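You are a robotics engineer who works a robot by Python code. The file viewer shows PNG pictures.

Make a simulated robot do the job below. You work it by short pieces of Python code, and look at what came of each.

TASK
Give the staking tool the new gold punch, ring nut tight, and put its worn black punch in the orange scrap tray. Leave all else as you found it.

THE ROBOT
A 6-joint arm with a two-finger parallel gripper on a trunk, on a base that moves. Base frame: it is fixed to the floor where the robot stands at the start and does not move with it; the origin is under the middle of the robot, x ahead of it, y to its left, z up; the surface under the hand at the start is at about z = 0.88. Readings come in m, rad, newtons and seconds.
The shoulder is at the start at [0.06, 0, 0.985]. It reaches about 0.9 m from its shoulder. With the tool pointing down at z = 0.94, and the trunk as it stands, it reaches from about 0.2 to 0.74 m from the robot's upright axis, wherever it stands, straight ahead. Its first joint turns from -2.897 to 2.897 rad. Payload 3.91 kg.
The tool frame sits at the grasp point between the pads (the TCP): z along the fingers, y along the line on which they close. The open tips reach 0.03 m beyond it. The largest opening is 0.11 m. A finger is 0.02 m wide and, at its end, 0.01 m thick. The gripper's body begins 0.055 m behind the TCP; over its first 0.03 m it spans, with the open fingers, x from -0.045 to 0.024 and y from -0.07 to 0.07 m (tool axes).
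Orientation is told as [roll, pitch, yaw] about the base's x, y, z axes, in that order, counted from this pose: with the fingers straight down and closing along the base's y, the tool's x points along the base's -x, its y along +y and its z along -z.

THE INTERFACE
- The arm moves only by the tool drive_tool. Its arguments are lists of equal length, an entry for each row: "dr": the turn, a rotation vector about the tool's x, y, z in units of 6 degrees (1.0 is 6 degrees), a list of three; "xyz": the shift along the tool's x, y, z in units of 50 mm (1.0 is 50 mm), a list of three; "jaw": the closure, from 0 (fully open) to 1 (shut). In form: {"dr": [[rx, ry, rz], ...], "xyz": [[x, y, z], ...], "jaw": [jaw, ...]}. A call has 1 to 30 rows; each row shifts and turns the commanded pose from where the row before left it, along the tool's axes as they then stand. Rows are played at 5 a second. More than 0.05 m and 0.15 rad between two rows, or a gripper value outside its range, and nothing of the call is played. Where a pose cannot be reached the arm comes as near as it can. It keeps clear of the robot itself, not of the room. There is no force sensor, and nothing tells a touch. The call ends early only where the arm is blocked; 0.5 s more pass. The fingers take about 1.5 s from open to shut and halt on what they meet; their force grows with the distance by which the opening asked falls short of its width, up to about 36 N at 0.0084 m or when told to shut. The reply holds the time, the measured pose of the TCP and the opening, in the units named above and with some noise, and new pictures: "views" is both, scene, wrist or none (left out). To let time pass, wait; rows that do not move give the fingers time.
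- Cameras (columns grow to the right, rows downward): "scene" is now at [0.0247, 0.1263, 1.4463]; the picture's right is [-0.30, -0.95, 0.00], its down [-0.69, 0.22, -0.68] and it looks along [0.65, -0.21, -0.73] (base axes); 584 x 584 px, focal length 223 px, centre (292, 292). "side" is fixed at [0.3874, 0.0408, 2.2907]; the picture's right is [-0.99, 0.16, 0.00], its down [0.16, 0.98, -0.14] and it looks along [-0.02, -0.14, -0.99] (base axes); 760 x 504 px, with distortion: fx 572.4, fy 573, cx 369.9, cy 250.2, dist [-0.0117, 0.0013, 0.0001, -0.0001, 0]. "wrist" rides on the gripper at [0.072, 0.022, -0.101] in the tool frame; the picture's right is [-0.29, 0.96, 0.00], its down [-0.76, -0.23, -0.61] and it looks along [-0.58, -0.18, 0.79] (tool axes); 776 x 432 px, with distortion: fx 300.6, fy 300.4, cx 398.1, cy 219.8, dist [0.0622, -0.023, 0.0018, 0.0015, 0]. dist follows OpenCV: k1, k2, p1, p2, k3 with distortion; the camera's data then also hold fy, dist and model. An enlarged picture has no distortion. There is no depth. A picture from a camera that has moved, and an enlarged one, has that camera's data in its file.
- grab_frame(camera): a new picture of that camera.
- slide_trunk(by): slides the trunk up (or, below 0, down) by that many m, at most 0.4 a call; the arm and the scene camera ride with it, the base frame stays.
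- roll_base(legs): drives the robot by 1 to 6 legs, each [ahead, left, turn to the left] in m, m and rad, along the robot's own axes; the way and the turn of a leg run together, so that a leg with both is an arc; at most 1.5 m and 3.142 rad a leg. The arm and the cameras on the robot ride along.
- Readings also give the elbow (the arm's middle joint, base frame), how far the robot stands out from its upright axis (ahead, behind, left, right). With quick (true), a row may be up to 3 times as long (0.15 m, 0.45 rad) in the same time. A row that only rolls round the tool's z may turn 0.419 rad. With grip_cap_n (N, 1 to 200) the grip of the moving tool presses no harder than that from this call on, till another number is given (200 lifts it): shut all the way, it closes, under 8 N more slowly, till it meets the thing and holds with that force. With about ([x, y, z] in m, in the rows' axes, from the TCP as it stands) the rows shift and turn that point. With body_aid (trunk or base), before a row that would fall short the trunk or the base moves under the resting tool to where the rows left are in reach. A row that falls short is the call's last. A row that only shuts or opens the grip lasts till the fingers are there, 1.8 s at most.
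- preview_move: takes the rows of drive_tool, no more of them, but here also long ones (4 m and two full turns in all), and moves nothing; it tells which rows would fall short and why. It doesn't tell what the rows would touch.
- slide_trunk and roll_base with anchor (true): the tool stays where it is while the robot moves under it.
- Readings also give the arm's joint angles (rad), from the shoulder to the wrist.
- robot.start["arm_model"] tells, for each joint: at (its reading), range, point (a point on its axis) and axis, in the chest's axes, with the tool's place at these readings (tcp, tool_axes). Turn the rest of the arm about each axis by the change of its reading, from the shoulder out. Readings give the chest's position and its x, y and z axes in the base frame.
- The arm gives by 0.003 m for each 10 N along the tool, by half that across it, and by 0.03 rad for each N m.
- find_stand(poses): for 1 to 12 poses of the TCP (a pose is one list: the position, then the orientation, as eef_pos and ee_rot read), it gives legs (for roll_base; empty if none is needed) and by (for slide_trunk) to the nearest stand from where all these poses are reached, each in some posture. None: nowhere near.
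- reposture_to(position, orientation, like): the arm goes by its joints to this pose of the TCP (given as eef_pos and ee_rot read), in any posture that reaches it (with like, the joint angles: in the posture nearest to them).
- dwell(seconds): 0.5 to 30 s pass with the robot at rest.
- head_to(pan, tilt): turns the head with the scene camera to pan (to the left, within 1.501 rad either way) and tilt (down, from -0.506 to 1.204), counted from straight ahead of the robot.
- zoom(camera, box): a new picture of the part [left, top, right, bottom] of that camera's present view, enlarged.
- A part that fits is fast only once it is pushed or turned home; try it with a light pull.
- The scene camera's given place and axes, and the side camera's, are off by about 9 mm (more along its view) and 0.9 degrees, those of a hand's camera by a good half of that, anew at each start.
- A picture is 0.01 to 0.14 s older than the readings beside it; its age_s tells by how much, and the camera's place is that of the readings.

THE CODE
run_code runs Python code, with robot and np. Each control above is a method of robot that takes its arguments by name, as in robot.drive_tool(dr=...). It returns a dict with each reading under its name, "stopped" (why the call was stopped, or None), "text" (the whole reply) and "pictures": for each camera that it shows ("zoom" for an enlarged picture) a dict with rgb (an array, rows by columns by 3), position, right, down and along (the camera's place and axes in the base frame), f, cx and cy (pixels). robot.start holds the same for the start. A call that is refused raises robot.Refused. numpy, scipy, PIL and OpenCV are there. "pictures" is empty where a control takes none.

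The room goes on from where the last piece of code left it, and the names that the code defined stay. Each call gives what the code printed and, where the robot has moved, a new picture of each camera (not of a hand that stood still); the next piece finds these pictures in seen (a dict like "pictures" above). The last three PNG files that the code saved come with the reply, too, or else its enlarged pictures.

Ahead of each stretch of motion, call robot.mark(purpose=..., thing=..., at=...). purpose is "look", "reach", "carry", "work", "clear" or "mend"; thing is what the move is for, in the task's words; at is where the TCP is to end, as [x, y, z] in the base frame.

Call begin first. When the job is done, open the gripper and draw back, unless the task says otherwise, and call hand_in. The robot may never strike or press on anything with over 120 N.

Request:
begin()

```text
The code runs in /workdir/runs/start0.
time_s: 0.0
eef_pos: [0.3767, -0.129, 1.1243]
ee_rot: [0.0, 0.0, -0.001]
opening: 0.1101
joint angles: [0.386, 0.094, 0.0, 1.447, 0.0, 1.6, -0.386]
elbow: [0.0635, -0.0046, 1.3505]
trunk travel left (down, up): [-0.425, 0.165]
robot x, y, heading: [-0.0041, -0.0012, -0.006]
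stands out: [0.427, 0.296, 0.296, 0.296]
chest position: [-0.0007, 0.0004, 0.9844]
chest axes: [[1.0, 0.0, -0.0002], [0.0, 1.0, -0.0002], [0.0002, 0.0002, 1.0]]
head pan, tilt: [-0.307, 0.817]
at 0 s; pictures: scene, wrist, side
```

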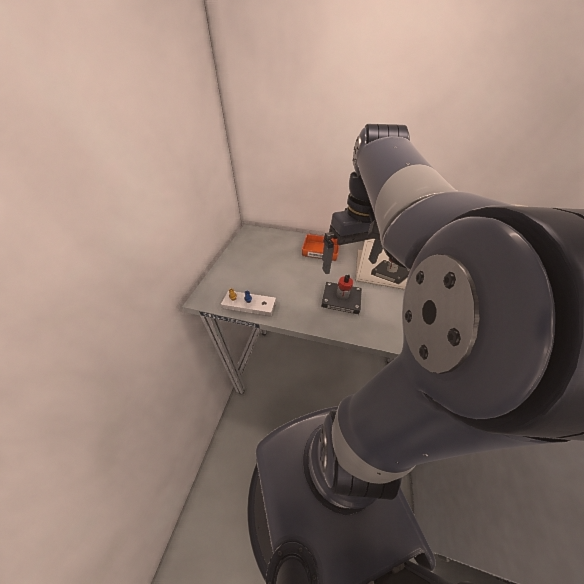

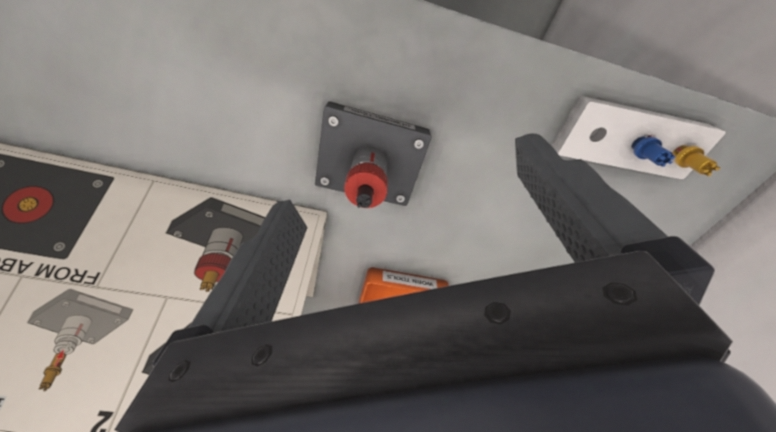

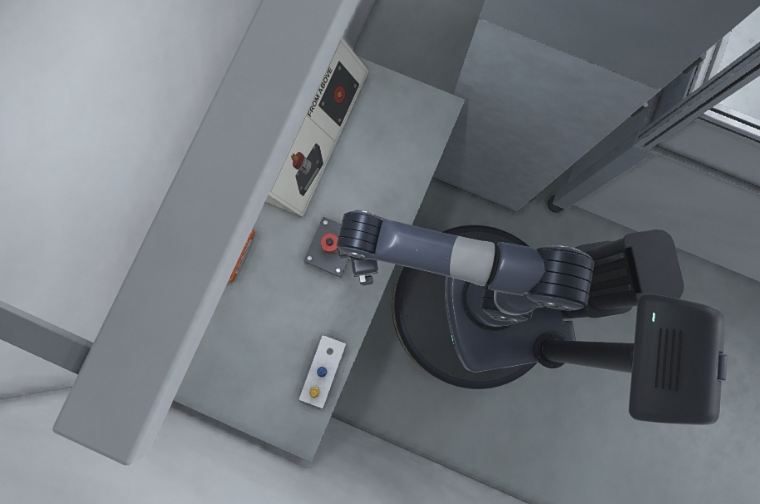

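```python
from PIL import Image
import cv2
print(robot.start.keys())
print(robot.start['arm_model'])
for k,v in robot.start['pictures'].items():
    print(k, {a:b for a,b in v.items() if a!='rgb'})
r=robot.zoom(camera='wrist', box=[300,90,450,240])
r=robot.zoom(camera='wrist', box=[0,130,340,432])
r=robot.zoom(camera='wrist', box=[550,70,750,220])
```

```text
dict_keys(['stopped', 'text', 'time_s', 'eef_pos', 'ee_rot', 'opening', 'joint angles', 'elbow', 'trunk travel left (down, up)', 'robot x, y, heading', 'stands out', 'chest position', 'chest axes', 'head pan, tilt', 'pictures', 'arm_model'])
{'at': [0.38642, 0.09477, 0.0, 1.44653, 0.0, 1.60012, -0.38642], 'range': [[-2.86234, 2.86234], [-1.46608, 2.05949], [0.0, 0.0], [0.03491, 2.6529], [-2.86234, 2.86234], [-2.00713, 2.00713], [-3.00197, 3.00197]], 'point': [[0.0598, -0.0002, -0.1655], [0.0598, -0.0002, 0.0002], [0.0693, -0.0042, 0.1089], [0.064, -0.0021, 0.3654], [0.1643, -0.0429, 0.3386], [0.3759, -0.1289, 0.3453], [0.3759, -0.1289, 0.2753]], 'axis': [[0.0002, 0.0002, -1.0], [0.3768, 0.9263, 0.0003], [0.0, 0.0, 0.0], [0.3768, 0.9263, 0.0003], [0.9259, -0.3767, 0.0295], [0.3768, 0.9263, 0.0003], [0.0002, 0.0002, -1.0]], 'slides': [False, False, False, False, False, False, False], 'tcp': [0.3759, -0.1289, 0.1403], 'tool_axes': [[-1.0, 0.0, -0.0002], [0.0, 1.0, 0.0002], [0.0002, 0.0002, -1.0]]}
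scene {'position': array([0.0247, 0.1263, 1.4463]), 'right': array([-3.029e-01, -9.530e-01,  3.000e-04]), 'down': array([-0.6948,  0.2206, -0.6845]), 'along': array([ 0.6523, -0.2075, -0.729 ]), 'f': 222.7, 'cx': 292.0, 'cy': 292.0, 'age_s': 0.044}
wrist {'position': array([ 0.306 , -0.1087,  1.2258]), 'right': array([2.910e-01, 9.568e-01, 7.000e-04]), 'down': array([ 0.7596, -0.2314,  0.6078]), 'along': array([ 0.5817, -0.1764, -0.7941]), 'f': 300.6, 'cx': 398.1, 'cy': 219.8, 'fy': 300.4, 'dist': array([ 0.0622, -0.023 ,  0.0018,  0.0015,  0.    ]), 'model': 'radial', 'age_s': 0.028}
side {'position': array([0.3874, 0.0408, 2.2907]), 'right': array([-0.987,  0.161,  0.   ]), 'down': array([ 0.1594,  0.9769, -0.1421]), 'along': array([-0.0229, -0.1402, -0.9899]), 'f': 572.4, 'cx': 369.9, 'cy': 250.2, 'fy': 573.0, 'dist': array([-0.0117,  0.0013,  0.0001, -0.0001,  0.    ]), 'model': 'radial', 'age_s': 0.017}
at 0 s; pictures: 002_zoom.png, 003_zoom.png, 004_zoom.png
```

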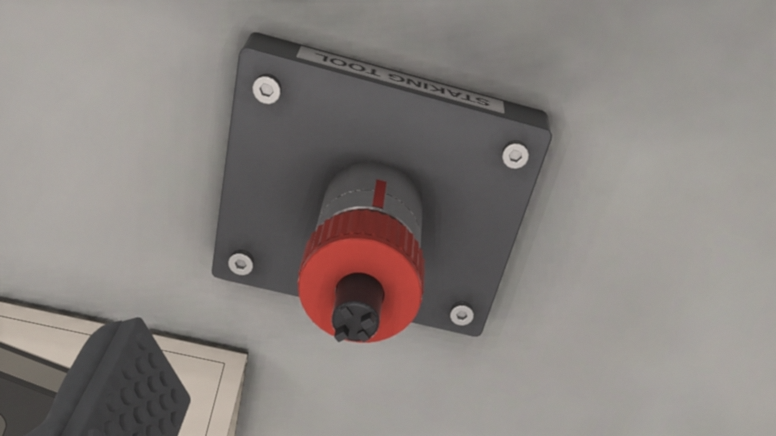

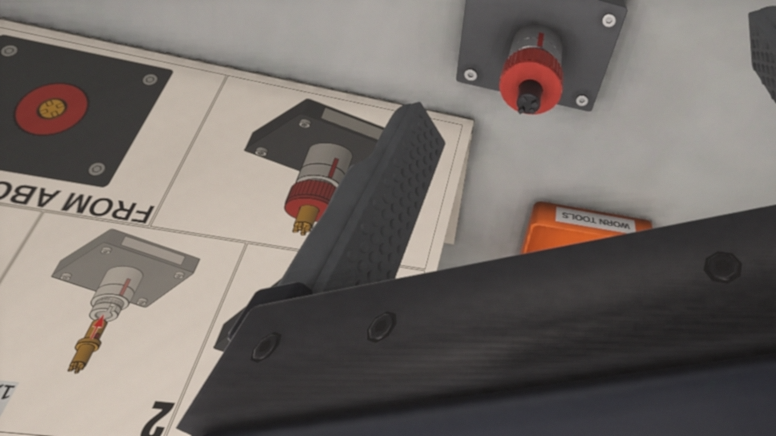

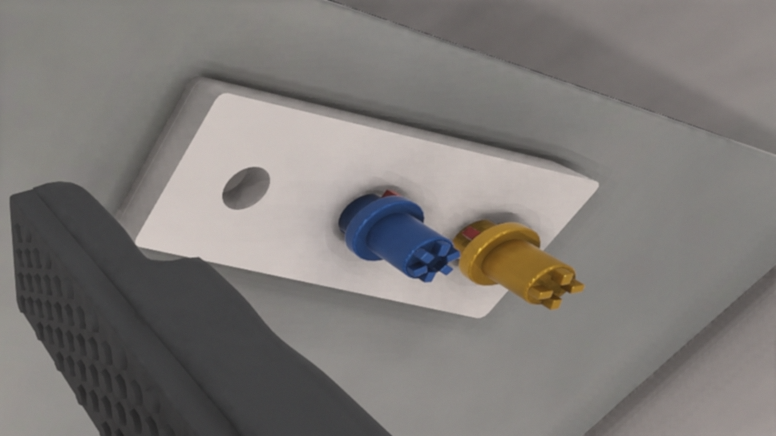

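```python
r=robot.zoom(camera='scene', box=[290,210,420,340])
r=robot.zoom(camera='side', box=[240,30,400,230])
r=robot.zoom(camera='wrist', box=[0,230,170,432])
```

```text
at 0 s; pictures: 005_zoom.png, 006_zoom.png, 007_zoom.png
```

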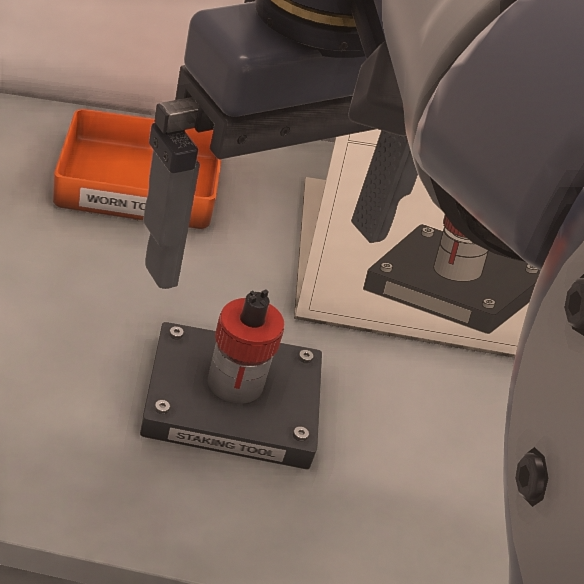

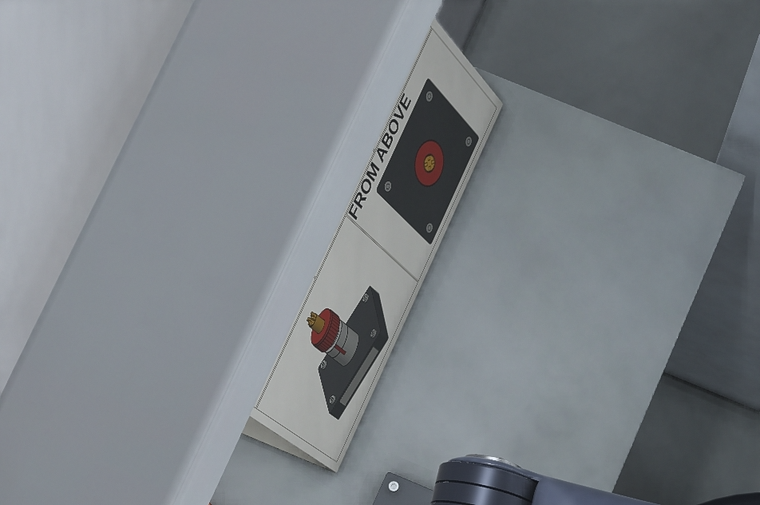

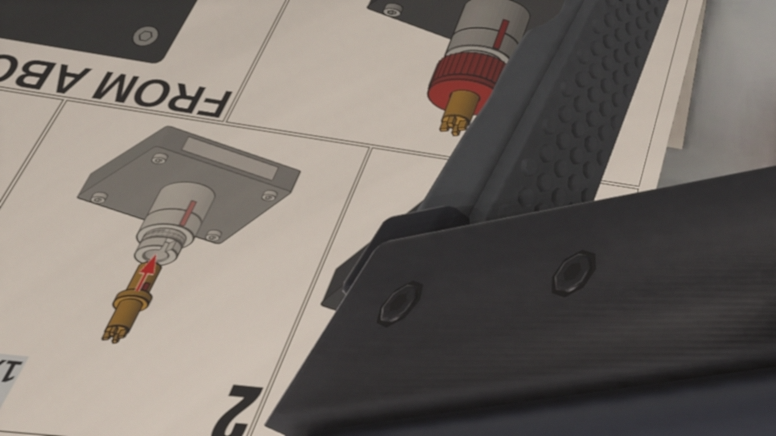

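```python
import pickle, os
P={}
def Z(name,cam,box):
    r=robot.zoom(camera=cam, box=box)
    p=r['pictures']['zoom']; P[name]=p
    Image.fromarray(p['rgb']).save(name+'.png')
    return p
def info(p): print({a:b for a,b in p.items() if a!='rgb'}, p['rgb'].shape)
p=Z('w0_tool','wrist',[330,140,402,212]); info(p)
p=Z('s0_tool','scene',[315,265,375,325]); info(p)
p=Z('t0_tool','side',[290,205,370,285]); info(p)
```

```text
{'position': array([ 0.306 , -0.1087,  1.2258]), 'right': array([2.910e-01, 9.568e-01, 7.000e-04]), 'down': array([ 0.7596, -0.2314,  0.6078]), 'along': array([ 0.5817, -0.1764, -0.7941]), 'f': 1824.7, 'cx': 582.3, 'cy': 483.2, 'age_s': 0.028} (436, 776, 3)
{'position': array([0.0247, 0.1263, 1.4463]), 'right': array([-3.029e-01, -9.530e-01,  3.000e-04]), 'down': array([-0.6948,  0.2206, -0.6845]), 'along': array([ 0.6523, -0.2075, -0.729 ]), 'f': 2167.2, 'cx': -223.9, 'cy': 262.8, 'age_s': 0.044} (584, 584, 3)
{'position': array([0.3874, 0.0408, 2.2907]), 'right': array([-0.987,  0.161,  0.   ]), 'down': array([ 0.1594,  0.9769, -0.1421]), 'along': array([-0.0229, -0.1402, -0.9899]), 'f': 3612.3, 'cx': 631.9, 'cy': 285.0, 'age_s': 0.017} (505, 760, 3)
at 0 s; pictures: w0_tool.png, s0_tool.png, t0_tool.png
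```

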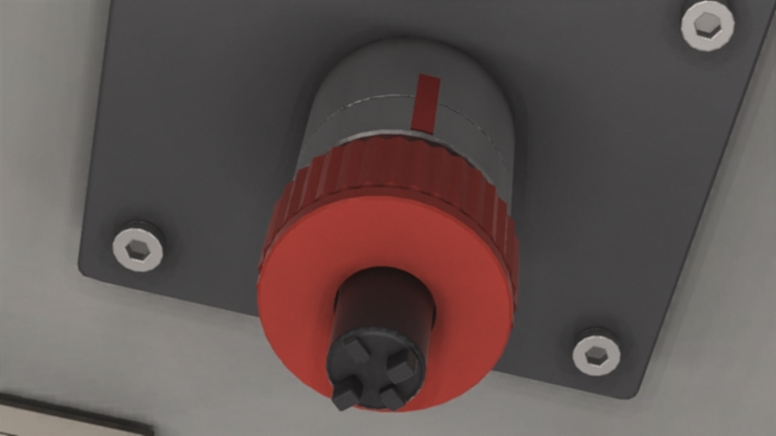

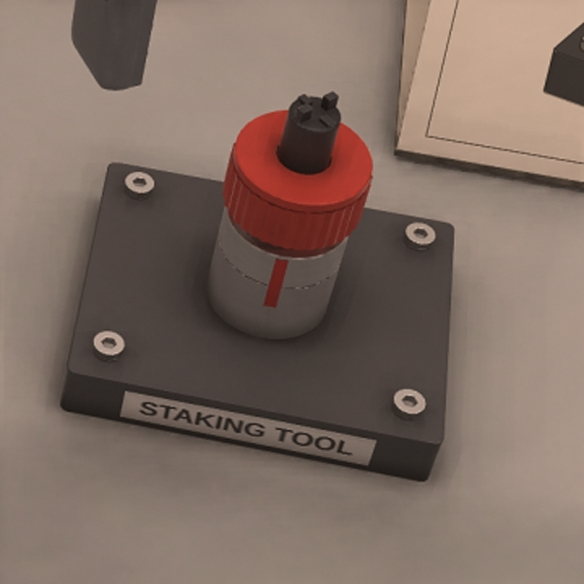

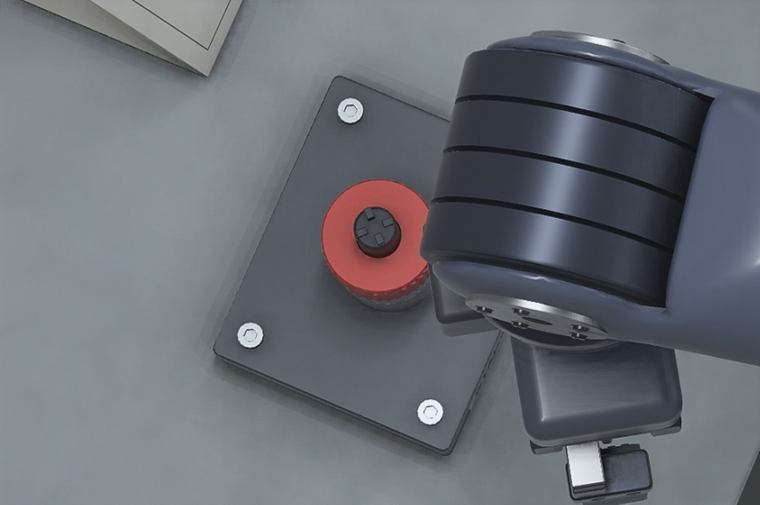

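```python
p=Z('w0_rack','wrist',[625,120,730,192]); info(p)
p=Z('s0_rack','scene',[215,270,285,340]); info(p)
p=Z('t0_rack','side',[280,328,365,413]); info(p)
```

```text
{'position': array([ 0.306 , -0.1087,  1.2258]), 'right': array([2.910e-01, 9.568e-01, 7.000e-04]), 'down': array([ 0.7596, -0.2314,  0.6078]), 'along': array([ 0.5817, -0.1764, -0.7941]), 'f': 1875.5, 'cx': -1288.2, 'cy': 606.0, 'age_s': 0.028} (436, 776, 3)
{'position': array([0.0247, 0.1263, 1.4463]), 'right': array([-3.029e-01, -9.530e-01,  3.000e-04]), 'down': array([-0.6948,  0.2206, -0.6845]), 'along': array([ 0.6523, -0.2075, -0.729 ]), 'f': 1857.6, 'cx': 642.4, 'cy': 183.5, 'age_s': 0.044} (584, 584, 3)
{'position': array([0.3874, 0.0408, 2.2907]), 'right': array([-0.987,  0.161,  0.   ]), 'down': array([ 0.1594,  0.9769, -0.1421]), 'along': array([-0.0229, -0.1402, -0.9899]), 'f': 3393.4, 'cx': 661.2, 'cy': -460.7, 'age_s': 0.017} (505, 760, 3)
at 0 s; pictures: w0_rack.png, s0_rack.png, t0_rack.png
```

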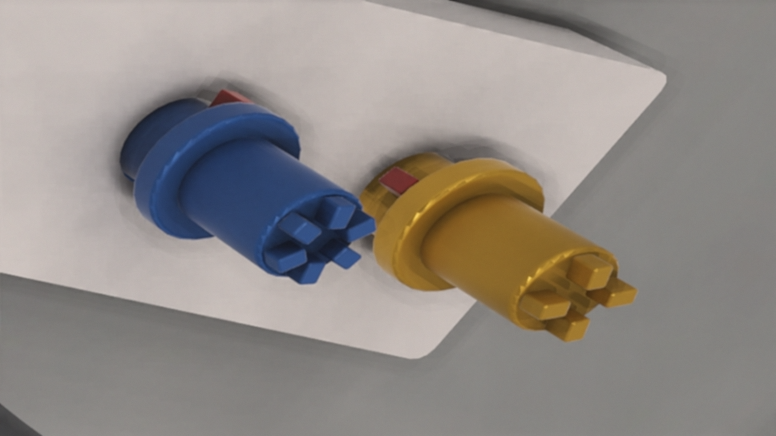

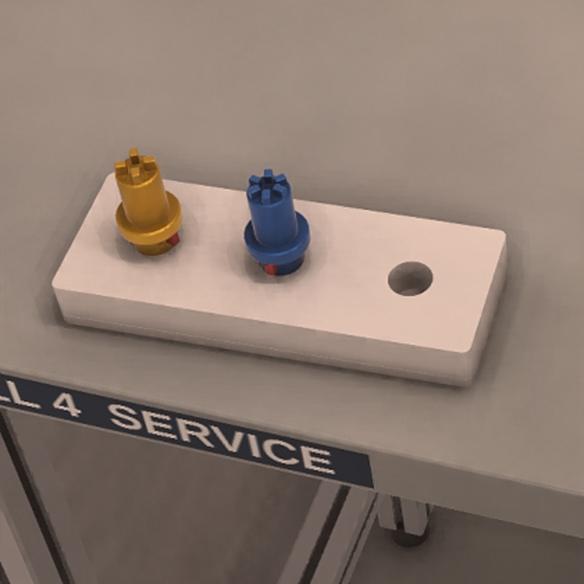

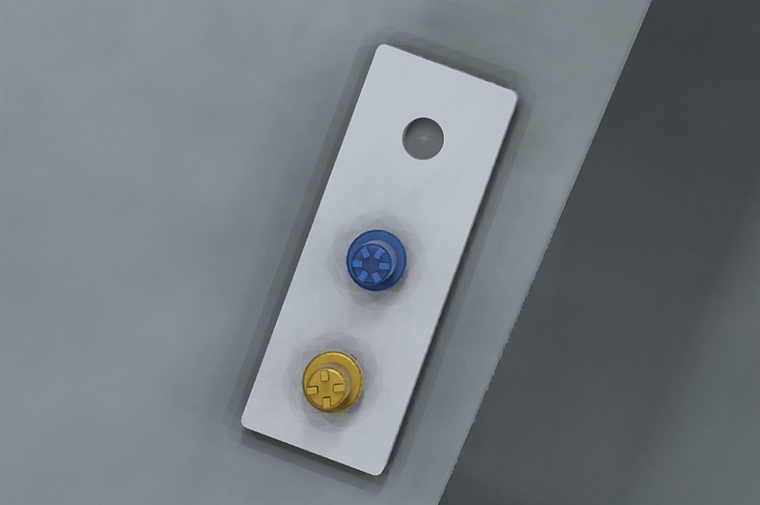

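```python
p=Z('w0_tool2','wrist',[300,95,445,215]); info(p)
p=Z('w0_rack2','wrist',[550,85,740,195]); info(p)
p=Z('s0_tray','scene',[290,220,350,280]); info(p)
```

```text
{'position': array([ 0.306 , -0.1087,  1.2258]), 'right': array([2.910e-01, 9.568e-01, 7.000e-04]), 'down': array([ 0.7596, -0.2314,  0.6078]), 'along': array([ 0.5817, -0.1764, -0.7941]), 'f': 1100.6, 'cx': 481.0, 'cy': 453.5, 'age_s': 0.028} (436, 776, 3)
{'position': array([ 0.306 , -0.1087,  1.2258]), 'right': array([2.910e-01, 9.568e-01, 7.000e-04]), 'down': array([ 0.7596, -0.2314,  0.6078]), 'along': array([ 0.5817, -0.1764, -0.7941]), 'f': 1217.4, 'cx': -574.4, 'cy': 534.8, 'age_s': 0.028} (436, 776, 3)
{'position': array([0.0247, 0.1263, 1.4463]), 'right': array([-3.029e-01, -9.530e-01,  3.000e-04]), 'down': array([-0.6948,  0.2206, -0.6845]), 'along': array([ 0.6523, -0.2075, -0.729 ]), 'f': 2167.2, 'cx': 19.5, 'cy': 700.8, 'age_s': 0.044} (584, 584, 3)
at 0 s; pictures: w0_tool2.png, w0_rack2.png, s0_tray.png
```

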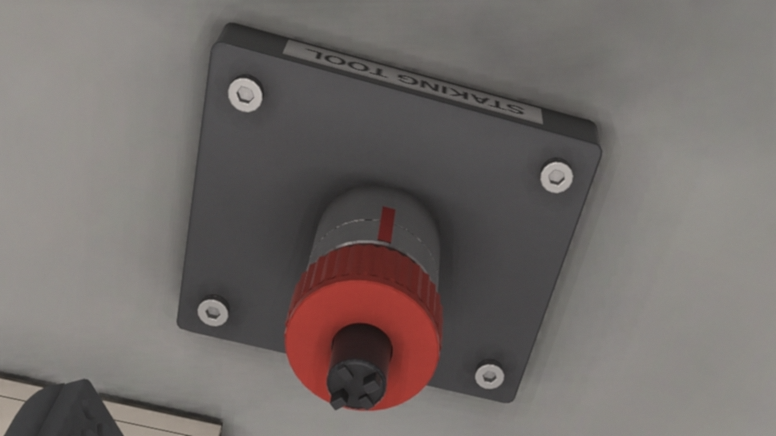

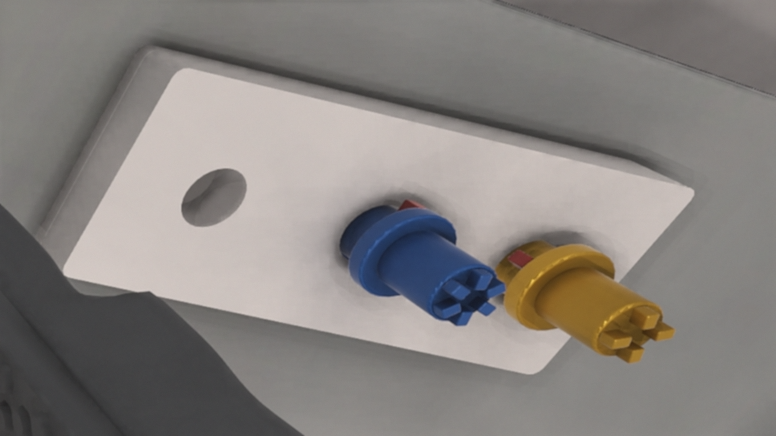

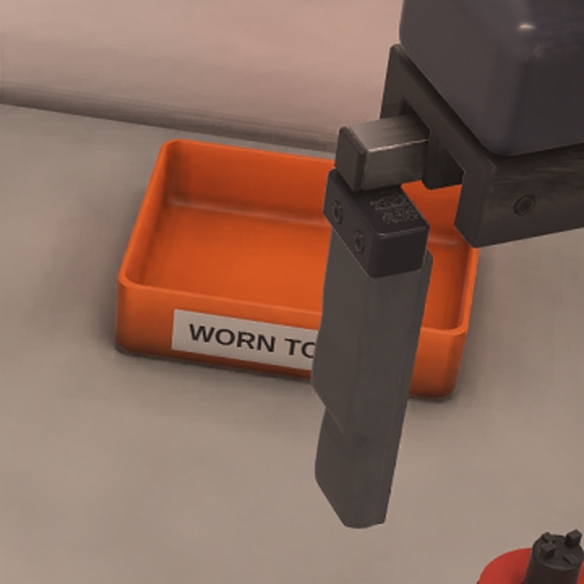

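```python
from scipy.optimize import least_squares
from scipy.spatial.transform import Rotation as Ro
np.set_printoptions(precision=4, suppress=True, linewidth=150)
def camR(p):
    R=np.stack([p['right'],p['down'],p['along']],1)
    u,s,vt=np.linalg.svd(R); return u@vt
def proj(p,X,c=np.zeros(6)):
    R=camR(p); pos=p['position']+R@c[:3]; R=R@Ro.from_rotvec(c[3:]).as_matrix()
    x=(np.atleast_2d(X)-pos)@R
    return np.stack([p['f']*x[:,0]/x[:,2]+p['cx'], p['f']*x[:,1]/x[:,2]+p['cy']],1)
def ray(p,uv,c=np.zeros(6)):
    R=camR(p); pos=p['position']+R@c[:3]; R=R@Ro.from_rotvec(c[3:]).as_matrix()
    d=R@np.array([(uv[0]-p['cx'])/p['f'],(uv[1]-p['cy'])/p['f'],1]); return pos,d/np.linalg.norm(d)
def onz(p,uv,z,c=np.zeros(6)):
    o,d=ray(p,uv,c); return o+d*(z-o[2])/d[2]
def blob(p,uv,rad=22,thr=None):
    g=p['rgb'].astype(float).mean(2); x,y=int(uv[0]),int(uv[1])
    x0,y0=max(0,x-rad),max(0,y-rad)
    s=g[y0:y+rad+1,x0:x+rad+1]
    t=(np.percentile(s,95)+np.median(np.r_[s[0],s[-1],s[:,0],s[:,-1]]))/2 if thr is None else thr
    m=(s>t).astype(np.uint8)
    cs,_=cv2.findContours(m,cv2.RETR_EXTERNAL,cv2.CHAIN_APPROX_NONE)
    c=max(cs,key=cv2.contourArea); e=cv2.fitEllipse(cv2.convexHull(c))
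    return np.array([e[0][0]+x0+.5,e[0][1]+y0+.5]),e[1]
obs=[]
for nm,d in {'s0_tool':dict(BL=(139,183),BR=(420,234),FL=(108,343),FR=(409,401)),
 'w0_tool2':dict(FR=(245,93),FL=(556,176),BR=(213,311),BL=(489,376)),
 't0_tool':dict(BR=(350,110),BL=(250,335),FL=(430,411))}.items():
    for k,uv in d.items():
        c,e=blob(P[nm],uv,24); print(nm,k,c,e); obs.append((nm,k,c))
obs+=[('s0_tool','ptop',(314,111)),('w0_tool2','ptop',(357,384)),('t0_tool','ptop',(376,228)),
('s0_tool','nut',(303,156)),('w0_tool2','nut',(363,344)),('t0_tool','nut',(377,236)),
('s0_rack','hole',(410,278)),('w0_rack2','hole',(214,197)),('t0_rack','hole',(423,138.5)),
('s0_rack','gtop',(136,170)),('w0_rack2','gtop',(629,330)),('t0_rack','gtop',(326,389)),
('s0_rack','btop',(268,190)),('w0_rack2','btop',(465,294)),('t0_rack','btop',(372,265)),
]
names=sorted(set(o[1] for o in obs))
def tri(os_):
    A=np.zeros((3,3));b=np.zeros(3)
    for o,d in os_:
        M=np.eye(3)-np.outer(d,d);A+=M;b+=M@o
    return np.linalg.solve(A,b)
X0={k:tri([ray(P[n],uv) for n,kk,uv in obs if kk==k]) for k in names}
for k in names: print(k,X0[k])
ci={'w':0,'s':1,'t':2}
def res(v):
    C=v[:18].reshape(3,6);X=dict(zip(names,v[18:].reshape(-1,3)))
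    r=[]
    for n,k,uv in obs: r+=list((proj(P[n],X[k],C[ci[n[0]]])[0]-uv)/(0.7 if len(k)==2 else 2))
    for i,s in enumerate([.55,1,1]):
        r+=list(C[i,:3]/(np.array([.005,.005,.008])*s))+list(C[i,3:]/(0.009*s))
    zs=np.array([X[k][2] for k in ['BL','BR','FL','FR']]); r+=list((zs-zs.mean())/0.0002)
    r.append((X['gtop'][2]-X['btop'][2])/.0005)
    r+=list((X['nut'][:2]-X['ptop'][:2])/.0005)
    return np.array(r)
s=least_squares(res,np.r_[np.zeros(18),np.concatenate([X0[k] for k in names])],x_scale=.01)
C=s.x[:18].reshape(3,6);X=dict(zip(names,s.x[18:].reshape(-1,3)))
print(C,s.cost)
for k in names: print(k,X[k])
```

```text
s0_tool BL [139.8631 182.3658] (20.034120559692383, 28.755046844482422)
s0_tool BR [420.797  233.5505] (20.384679794311523, 29.717594146728516)
s0_tool FL [109.0186 342.9824] (22.92562484741211, 30.54706573486328)
s0_tool FR [409.8889 401.4248] (23.3928165435791, 31.961685180664062)
w0_tool2 FR [245.1666  95.0926] (31.289579391479492, 35.337703704833984)
w0_tool2 FL [556.6502 177.4533] (30.22163200378418, 31.777198791503906)
w0_tool2 BR [212.8179 312.9159] (25.37779998779297, 30.670028686523438)
w0_tool2 BL [489.6286 376.7779] (24.22768783569336, 28.370540618896484)
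t0_tool BR [350.4621 110.5037] (24.007455825805664, 24.636877059936523)
t0_tool BL [250.2467 335.0676] (24.355321884155273, 24.883642196655273)
t0_tool FL [430.3242 411.8263] (24.516164779663086, 24.887401580810547)
BL [ 0.5047 -0.1622  0.9095]
BR [ 0.4525 -0.2423  0.9112]
FL [ 0.4418 -0.1225  0.9058]
FR [ 0.3972 -0.2119  0.8923]
btop [0.5183 0.1129 0.9366]
gtop [0.5432 0.1577 0.9362]
hole [0.4937 0.0684 0.8976]
nut [ 0.4468 -0.1825  0.9696]
ptop [ 0.4459 -0.1819  0.9903]
[[-0.0005 -0.001  -0.0028  0.0033  0.0031 -0.0009]
 [-0.0028 -0.0021  0.0149 -0.0018  0.0102 -0.0012]
 [ 0.0007 -0.0012 -0.0048  0.0032 -0.003  -0.0024]] 6.872909721526135
BL [ 0.5076 -0.1659  0.9041]
BR [ 0.456  -0.2476  0.9041]
FL [ 0.4429 -0.1252  0.9041]
FR [ 0.3913 -0.2069  0.904 ]
btop [0.5162 0.109  0.9395]
gtop [0.5406 0.1531 0.9394]
hole [0.4917 0.0648 0.9015]
nut [ 0.4494 -0.1863  0.9644]
ptop [ 0.4493 -0.1862  0.984 ]
at 0 s; pictures: none, as the robot has not moved
```

```python
p=Z('w0_card_a','wrist',[0,350,130,432]); 
p=Z('w0_card_b','wrist',[20,305,110,395]); 
p=Z('s0_card','scene',[350,215,420,295]);
```

```text
at 0 s; pictures: w0_card_a.png, w0_card_b.png, s0_card.png
```

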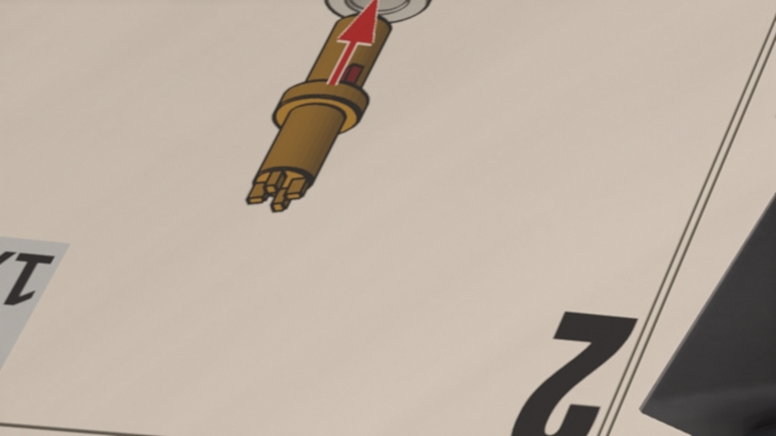

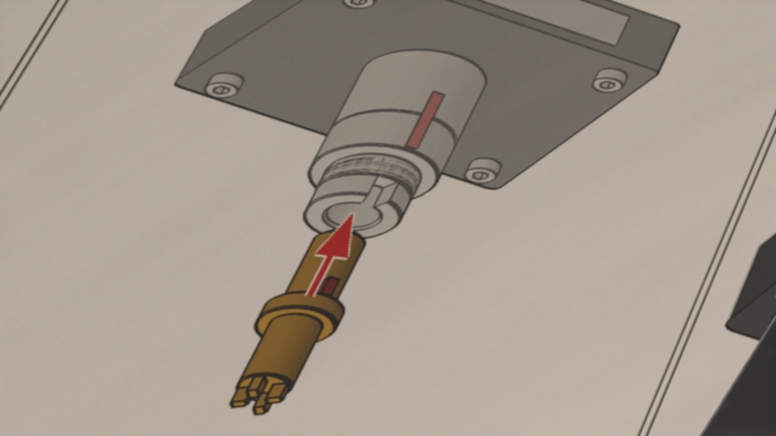

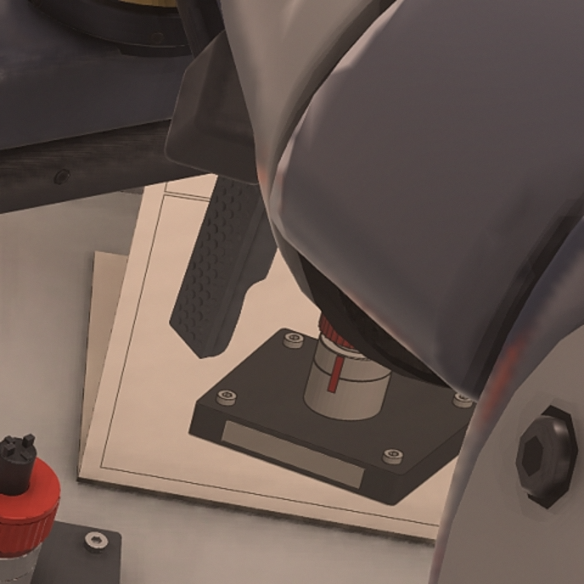

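```python
cw,cs_,ct=C
c0=tri([ray(P['s0_card'],(78,480),cs_),ray(P['t0_tool'],(207,76),ct),ray(P['w0_tool2'],(221,422),cw)]); print('card FL',c0)
print('back flap',onz(P['s0_card'],(95,252),0.882,cs_))
# left edge direction: intersect planes from the scene and side views
def plane(p,a,b,c): 
    o,d1=ray(p,a,c);_,d2=ray(p,b,c);n=np.cross(d1,d2);return n/np.linalg.norm(n)
n1=plane(P['s0_card'],(78,480),(146,183),cs_); n2=plane(P['t0_tool'],(207,76),(45,0),ct)
e=np.cross(n1,n2);e/=np.linalg.norm(e);e*=np.sign(e[2]);print('edge dir',e)
print('base bottom', onz(P['s0_tool'],(430,480),0.882,cs_), onz(P['s0_tool'],(437,444),0.901,cs_))
for uv in [(118,348),(452,398)]: print('tray bottom',onz(P['s0_tray'],uv,0.882,cs_))
for z in (0.905,0.91,0.915):
  print(z,[onz(P['s0_tray'],uv,z,cs_) for uv in [(120,280),(464,332),(166,141)]])
S=robot.start['pictures']
for uv in [(183,308),(243,223),(400,354)]: print('table',onz(S['scene'],uv,0.882,cs_))
print(robot.preview_move.__doc__)
p=Z('t0_tray','side',[200,200,300,300]);
```

```text
card FL [ 0.5116 -0.2746  0.8826]
back flap [ 0.677 -0.377  0.882]
edge dir [-0.6569  0.5374  0.5288]
base bottom [ 0.3747 -0.2104  0.882 ] [ 0.3751 -0.2082  0.901 ]
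tray bottom [ 0.707 -0.14   0.882]
tray bottom [ 0.6359 -0.258   0.882 ]
0.905 [array([ 0.7215, -0.1451,  0.905 ]), array([ 0.6476, -0.265 ,  0.905 ]), array([ 0.8126, -0.1995,  0.905 ])]
0.91 [array([ 0.7151, -0.1425,  0.91  ]), array([ 0.6418, -0.2613,  0.91  ]), array([ 0.8053, -0.1965,  0.91  ])]
0.915 [array([ 0.7086, -0.14  ,  0.915 ]), array([ 0.6361, -0.2577,  0.915 ]), array([ 0.798 , -0.1934,  0.915 ])]
table [0.5671 0.3127 0.882 ]
table [1.03   0.0447 0.882 ]
table [ 0.221  -0.2482  0.882 ]
None
at 0 s; pictures: t0_tray.png
```

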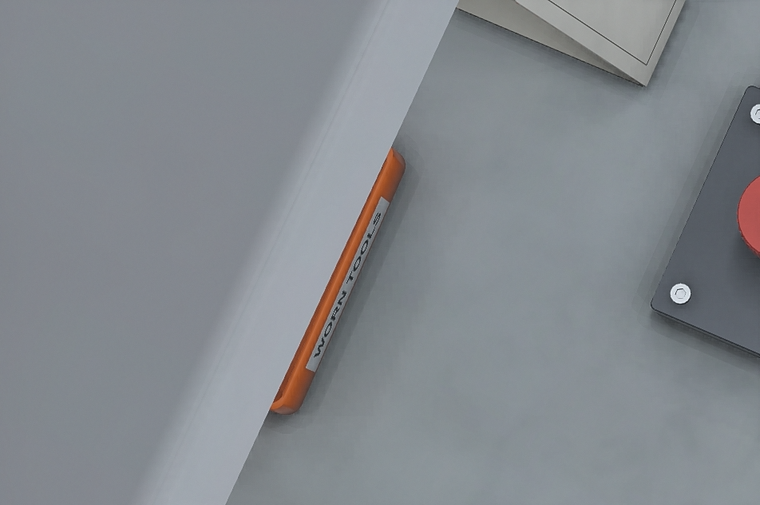

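```python
u=np.array([0.846,-0.533,0]);vv=np.array([0.533,0.846,0])
o,d=ray(P['t0_tray'],(520,0),ct); t=((c0-o)@vv)/(d@vv); q=o+t*d; print('card edge pt',(q-c0)@u,(q-c0)[2])
r=robot.grab_frame(camera='wrist'); print(r.keys()); print(r['text'])
ps=[]
for i in range(6):
    r=robot.grab_frame(camera='wrist'); p=r['pictures']['wrist']; print(r.get('eef_pos'),r.get('ee_rot'),p['position'],p['right'])
def circ(c,r,n=90):
    a=np.linspace(0,2*np.pi,n); return np.stack([c[0]+r*np.cos(a),c[1]+r*np.sin(a),np.full(n,c[2])],1)
def draw(p,c,curves,name,sc=2):
    im=cv2.resize(p['rgb'],None,fx=sc,fy=sc,interpolation=cv2.INTER_CUBIC)
    for cu in curves:
        uv=proj(p,cu,c)*sc
        for q in uv:
            if np.all(np.abs(q)<1e4): cv2.circle(im,(int(q[0]),int(q[1])),1,(0,255,0),-1)
    Image.fromarray(im).save(name+'.png')
n=X['nut']
cur=[circ(n,0.0195),circ([n[0],n[1],0.9635],0.021),circ([n[0],n[1],0.945],0.021),circ([n[0],n[1],0.984],0.008),circ([n[0],n[1],0.901],0.019),circ([n[0],n[1],0.94],0.019)]
draw(P['s0_tool'],cs_,cur,'o1');draw(P['w0_tool'],cw,cur,'o2')
```

```text
card edge pt 0.05043784623187899 0.10307588162565706
dict_keys(['stopped', 'text', 'taken', 'pictures'])
taken
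None None [ 0.306  -0.1087  1.2258] [0.291  0.9568 0.0007]
None None [ 0.306  -0.1087  1.2258] [0.291  0.9568 0.0007]
None None [ 0.306  -0.1087  1.2258] [0.291  0.9568 0.0007]
None None [ 0.306  -0.1087  1.2258] [0.291  0.9568 0.0007]
None None [ 0.306  -0.1087  1.2258] [0.291  0.9568 0.0007]
None None [ 0.306  -0.1087  1.2258] [0.291  0.9568 0.0007]
at 0 s; pictures: o1.png, o2.png
```

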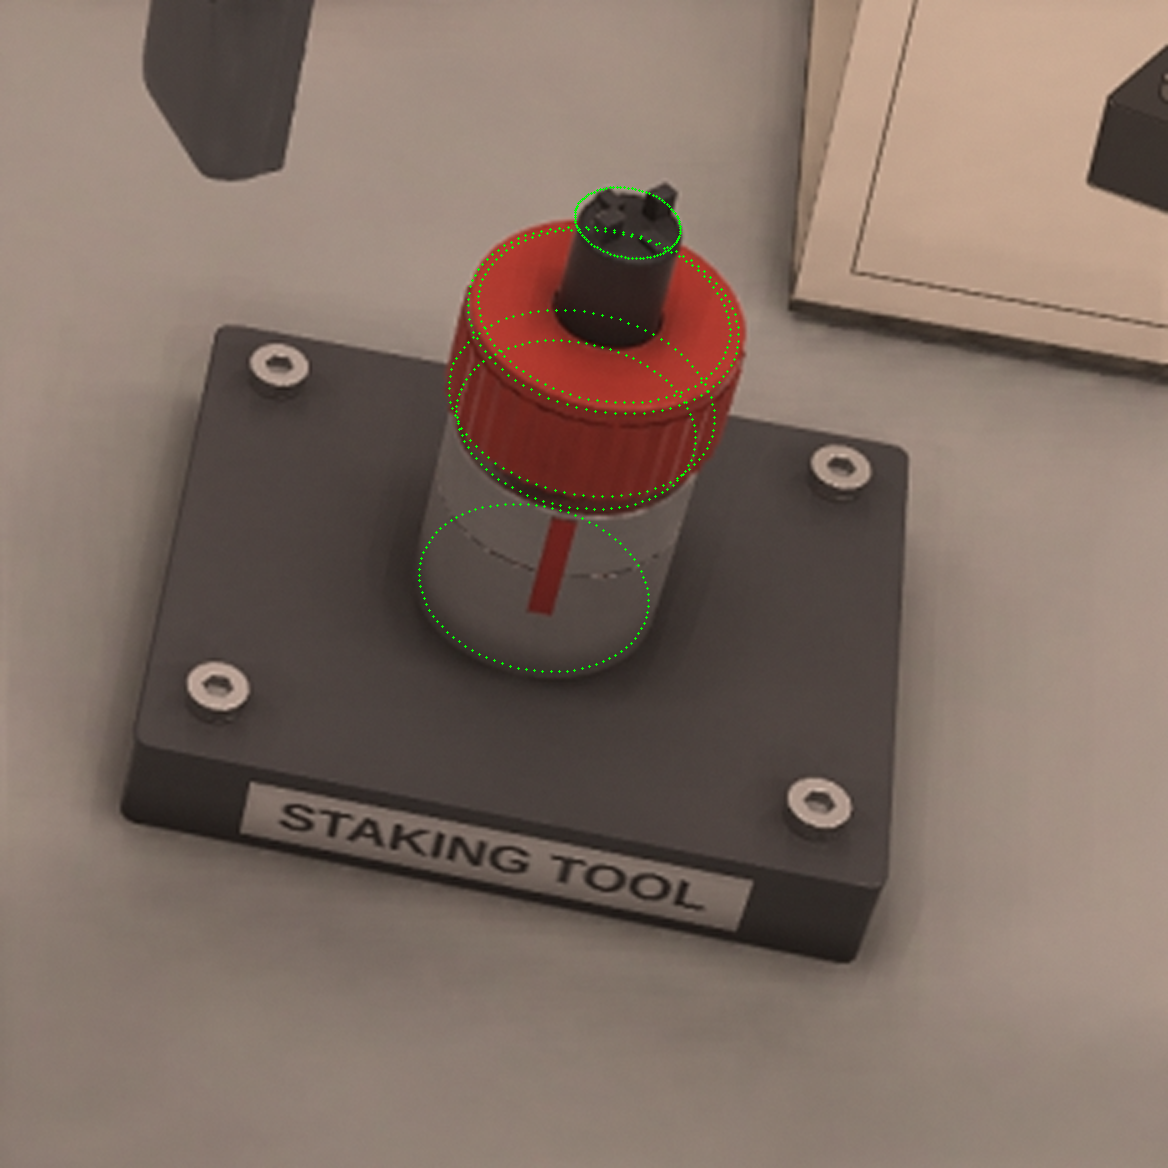

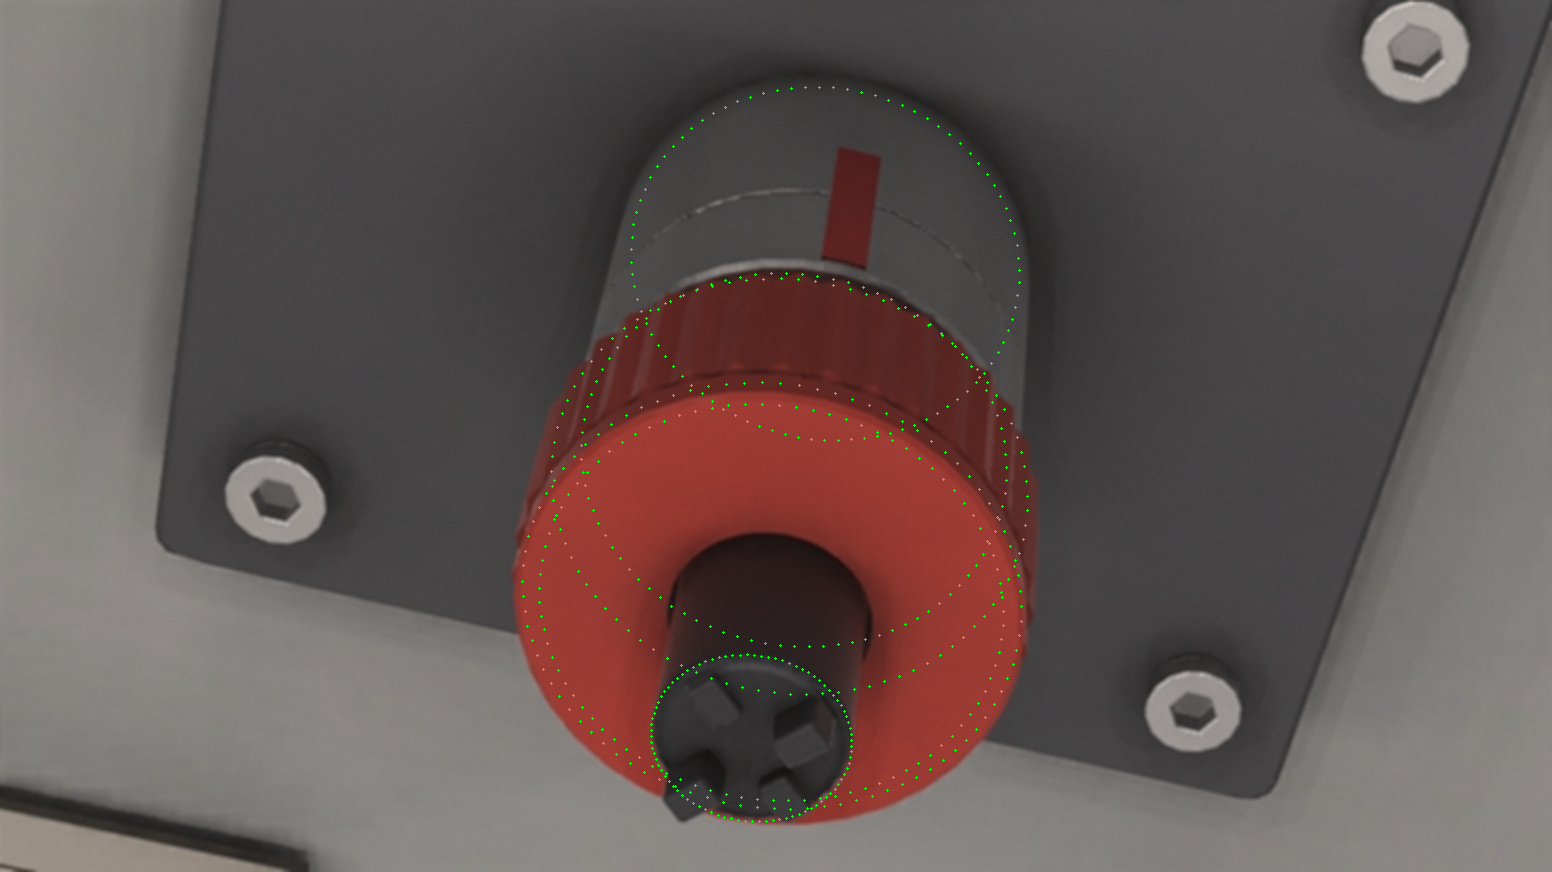

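```python
R0=np.diag([-1.,1,-1])
def Rm(roll,pitch,yaw): return Ro.from_euler('xyz',[roll,pitch,yaw]).as_matrix()@R0
class St: pass
st=St(); st.p=np.array([0.3767,-0.129,1.1243]); st.rpy=np.array([0.,0.,0.]); st.jaw=0.0
LOG=[]
def rows_for(poses):
    p=st.p.copy();R=Rm(*st.rpy);dr=[];xyz=[];jw=[]
    for (q,rpy,j) in poses:
        R2=Rm(*rpy)
        xyz.append((R.T@(np.array(q)-p)/0.05).tolist())
        dr.append((Ro.from_matrix(R.T@R2).as_rotvec()/np.radians(6)).tolist())
        jw.append(float(j)); p=np.array(q,float);R=R2
    return dict(dr=dr,xyz=xyz,jaw=jw)
def seg(p1,rpy1,j1,n,frm=None,ease=0.0):
    p0,r0,j0=frm if frm else (st.p,st.rpy,st.jaw)
    out=[]
    for i in range(1,n+1):
        s=i/n; s=(1-ease)*s+ease*(3*s*s-2*s**3)
        out.append((np.array(p0)+(np.array(p1)-p0)*s,np.array(r0)+(np.array(rpy1)-r0)*s,j0+(j1-j0)*s))
    return out
def go(poses,**kw):
    global last
    rw=rows_for(poses)
    r=robot.drive_tool(**rw,**kw); last=r
    st.p,st.rpy,st.jaw=np.array(poses[-1][0],float),np.array(poses[-1][1],float),poses[-1][2]
    e=np.array(r['eef_pos'])-st.p
    er=Ro.from_matrix(Rm(*r['ee_rot'])@Rm(*st.rpy).T).as_rotvec()
    print('t',r['time_s'],'pos',r['eef_pos'],'rot',r['ee_rot'],'open',r['opening'],'| err mm',np.round(e*1000,1),'rot err',np.round(er,3),'stopped',r['stopped'])
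    print('  q',r['joint angles'],'chest',r['chest position'])
    LOG.append((st.p.copy(),st.rpy.copy(),r))
    return r
def J(op): return 1-op/0.11
robot.mark(purpose='reach',thing='ring nut',at=[0.449,-0.186,0.977])
r=go(seg([0.398,-0.146,1.124],[0,0,-0.5],J(0.085),4))
print(r['text'])
p=Z('w1_tool','wrist',[380,110,530,260]); info(p)
p=Z('w1_card','wrist',[0,230,260,432])
```

```text
t 1.2 pos [0.3991, -0.1451, 1.1227] rot [-0.002, 0.005, -0.499] open 0.0856 | err mm [ 1.1  0.9 -1.3] rot err [0.001 0.005 0.001] stopped None
  q [0.407, 0.169, 0.0, 1.372, -0.002, 1.606, 0.094] chest [-0.0005, 0.0004, 0.9844]
time_s: 1.2
eef_pos: [0.3991, -0.1451, 1.1227]
ee_rot: [-0.002, 0.005, -0.499]
opening: 0.0856
joint angles: [0.407, 0.169, 0.0, 1.372, -0.002, 1.606, 0.094]
elbow: [0.0901, -0.0114, 1.3497]
joints allow a turn about the tool's z of: [2.793, -2.967]
trunk travel left (down, up): [-0.425, 0.165]
robot x, y, heading: [-0.0041, -0.0012, -0.006]
stands out: [0.45, 0.296, 0.296, 0.296]
chest position: [-0.0005, 0.0004, 0.9844]
chest axes: [[1.0, 0.0, -0.0004], [0.0, 1.0, -0.0002], [0.0004, 0.0002, 1.0]]
head pan, tilt: [-0.307, 0.817]
{'position': array([ 0.3457, -0.0932,  1.225 ]), 'right': array([ 0.7133,  0.7008, -0.0026]), 'down': array([ 0.559 , -0.5668,  0.6053]), 'along': array([ 0.4226, -0.4333, -0.7961]), 'f': 877.7, 'cx': 224.3, 'cy': 318.8, 'age_s': 0.024} (436, 776, 3)
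at 1 s; pictures: scene, wrist, side, w1_tool.png, w1_card.png
```

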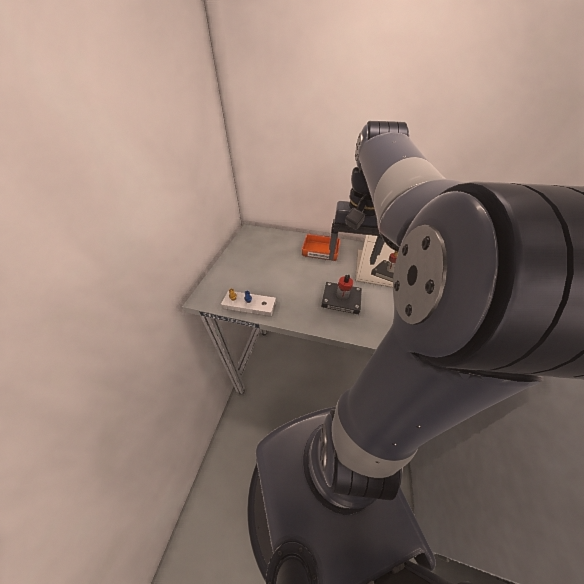

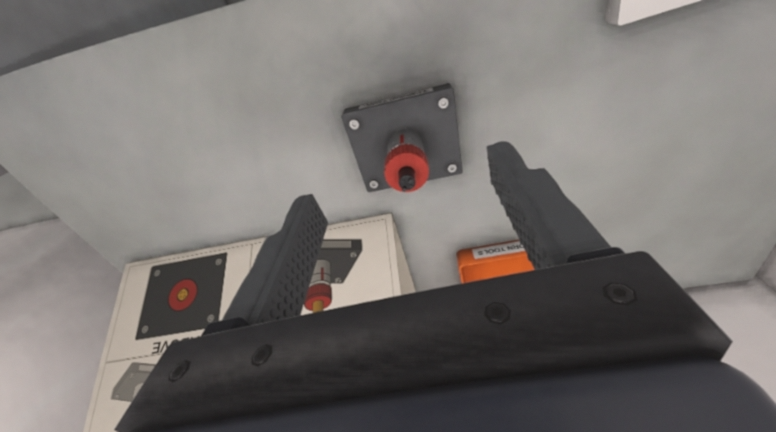

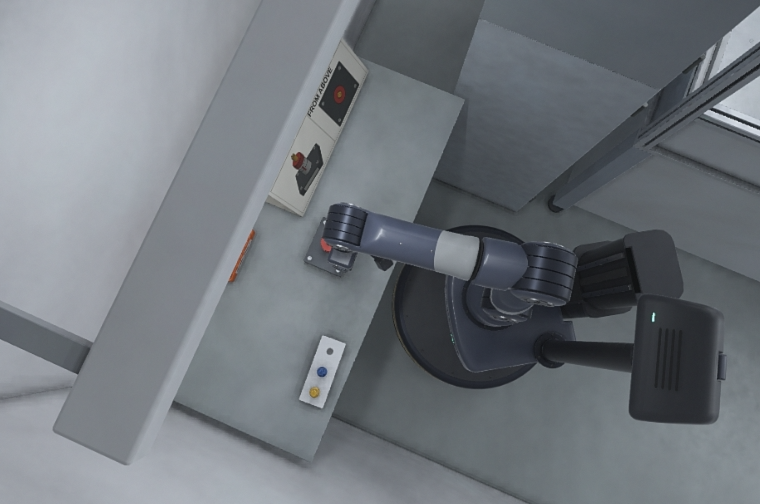

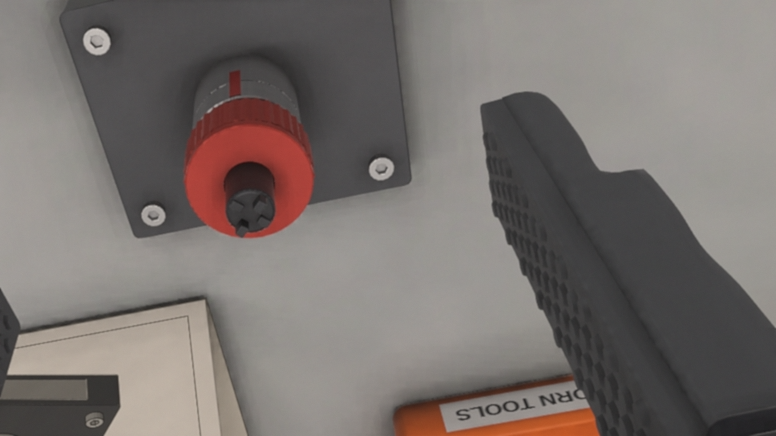

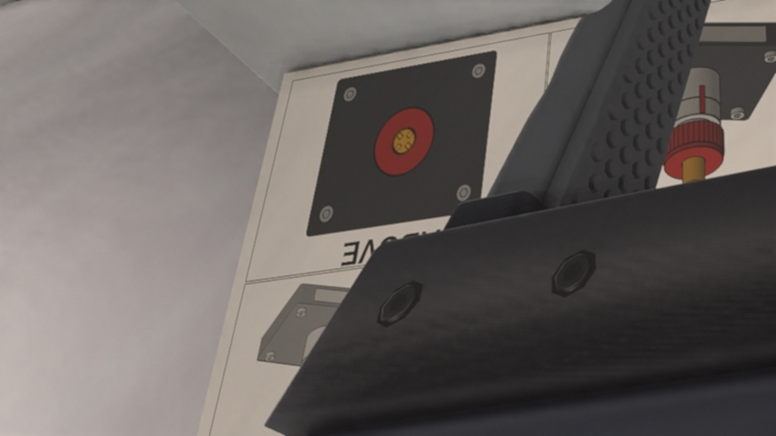

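```python
AM=robot.start['arm_model']
def fk(r):
    q=np.array(r['joint angles']); T=np.eye(4)
    for i in range(7):
        ax=np.array(AM['axis'][i]); 
        if np.linalg.norm(ax)<.5: continue
        ax=ax/np.linalg.norm(ax); pt=np.array(AM['point'][i])
        Rr=Ro.from_rotvec(ax*(q[i]-AM['at'][i])).as_matrix()
        M=np.eye(4);M[:3,:3]=Rr;M[:3,3]=pt-Rr@pt; T=T@M
    A=np.array(r['chest axes']).T
    p=np.array(r['chest position'])+A@(T[:3,:3]@np.array(AM['tcp'])+T[:3,3])
    R=A@T[:3,:3]@np.array(AM['tool_axes']).T
    return p,R
print(fk(robot.start)[0]); print(fk(last)[0])
for i in range(4):
    r=robot.dwell(seconds=0.5); g=robot.grab_frame(camera='wrist')['pictures']['wrist']
    print(r['eef_pos'],r['ee_rot'],r['opening'],r['joint angles'],fk(r)[0],g['position'],g['along'])
p=Z('w1_tool','wrist',[330,75,480,200]); info(p)
```

```text
[ 0.3751 -0.1283  1.1248]
[ 0.3964 -0.1456  1.1233]
[0.399, -0.145, 1.1227] [-0.002, 0.003, -0.495] 0.0856 [0.405, 0.168, 0.0, 1.372, -0.002, 1.604, 0.091] [ 0.3968 -0.145   1.1237] [ 0.3465 -0.0927  1.2251] [ 0.4247 -0.4327 -0.7953]
[0.399, -0.1449, 1.1228] [-0.002, 0.003, -0.495] 0.0856 [0.405, 0.168, 0.0, 1.372, -0.002, 1.604, 0.091] [ 0.3968 -0.145   1.1237] [ 0.3464 -0.0927  1.2251] [ 0.425  -0.4325 -0.7953]
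[0.399, -0.1449, 1.1228] [-0.002, 0.003, -0.495] 0.0856 [0.405, 0.168, 0.0, 1.372, -0.002, 1.604, 0.091] [ 0.3968 -0.145   1.1237] [ 0.3464 -0.0927  1.2251] [ 0.4249 -0.4324 -0.7953]
[0.399, -0.1449, 1.1228] [-0.002, 0.003, -0.495] 0.0856 [0.405, 0.168, 0.0, 1.372, -0.002, 1.604, 0.091] [ 0.3968 -0.145   1.1237] [ 0.3464 -0.0927  1.2251] [ 0.4249 -0.4325 -0.7953]
{'position': array([ 0.3464, -0.0927,  1.2251]), 'right': array([ 0.7115,  0.7027, -0.002 ]), 'down': array([ 0.5597, -0.565 ,  0.6062]), 'along': array([ 0.4249, -0.4325, -0.7953]), 'f': 1060.8, 'cx': 364.2, 'cy': 505.8, 'age_s': 0.024} (436, 776, 3)
at 3 s; pictures: scene, wrist, side, w1_tool.png
```

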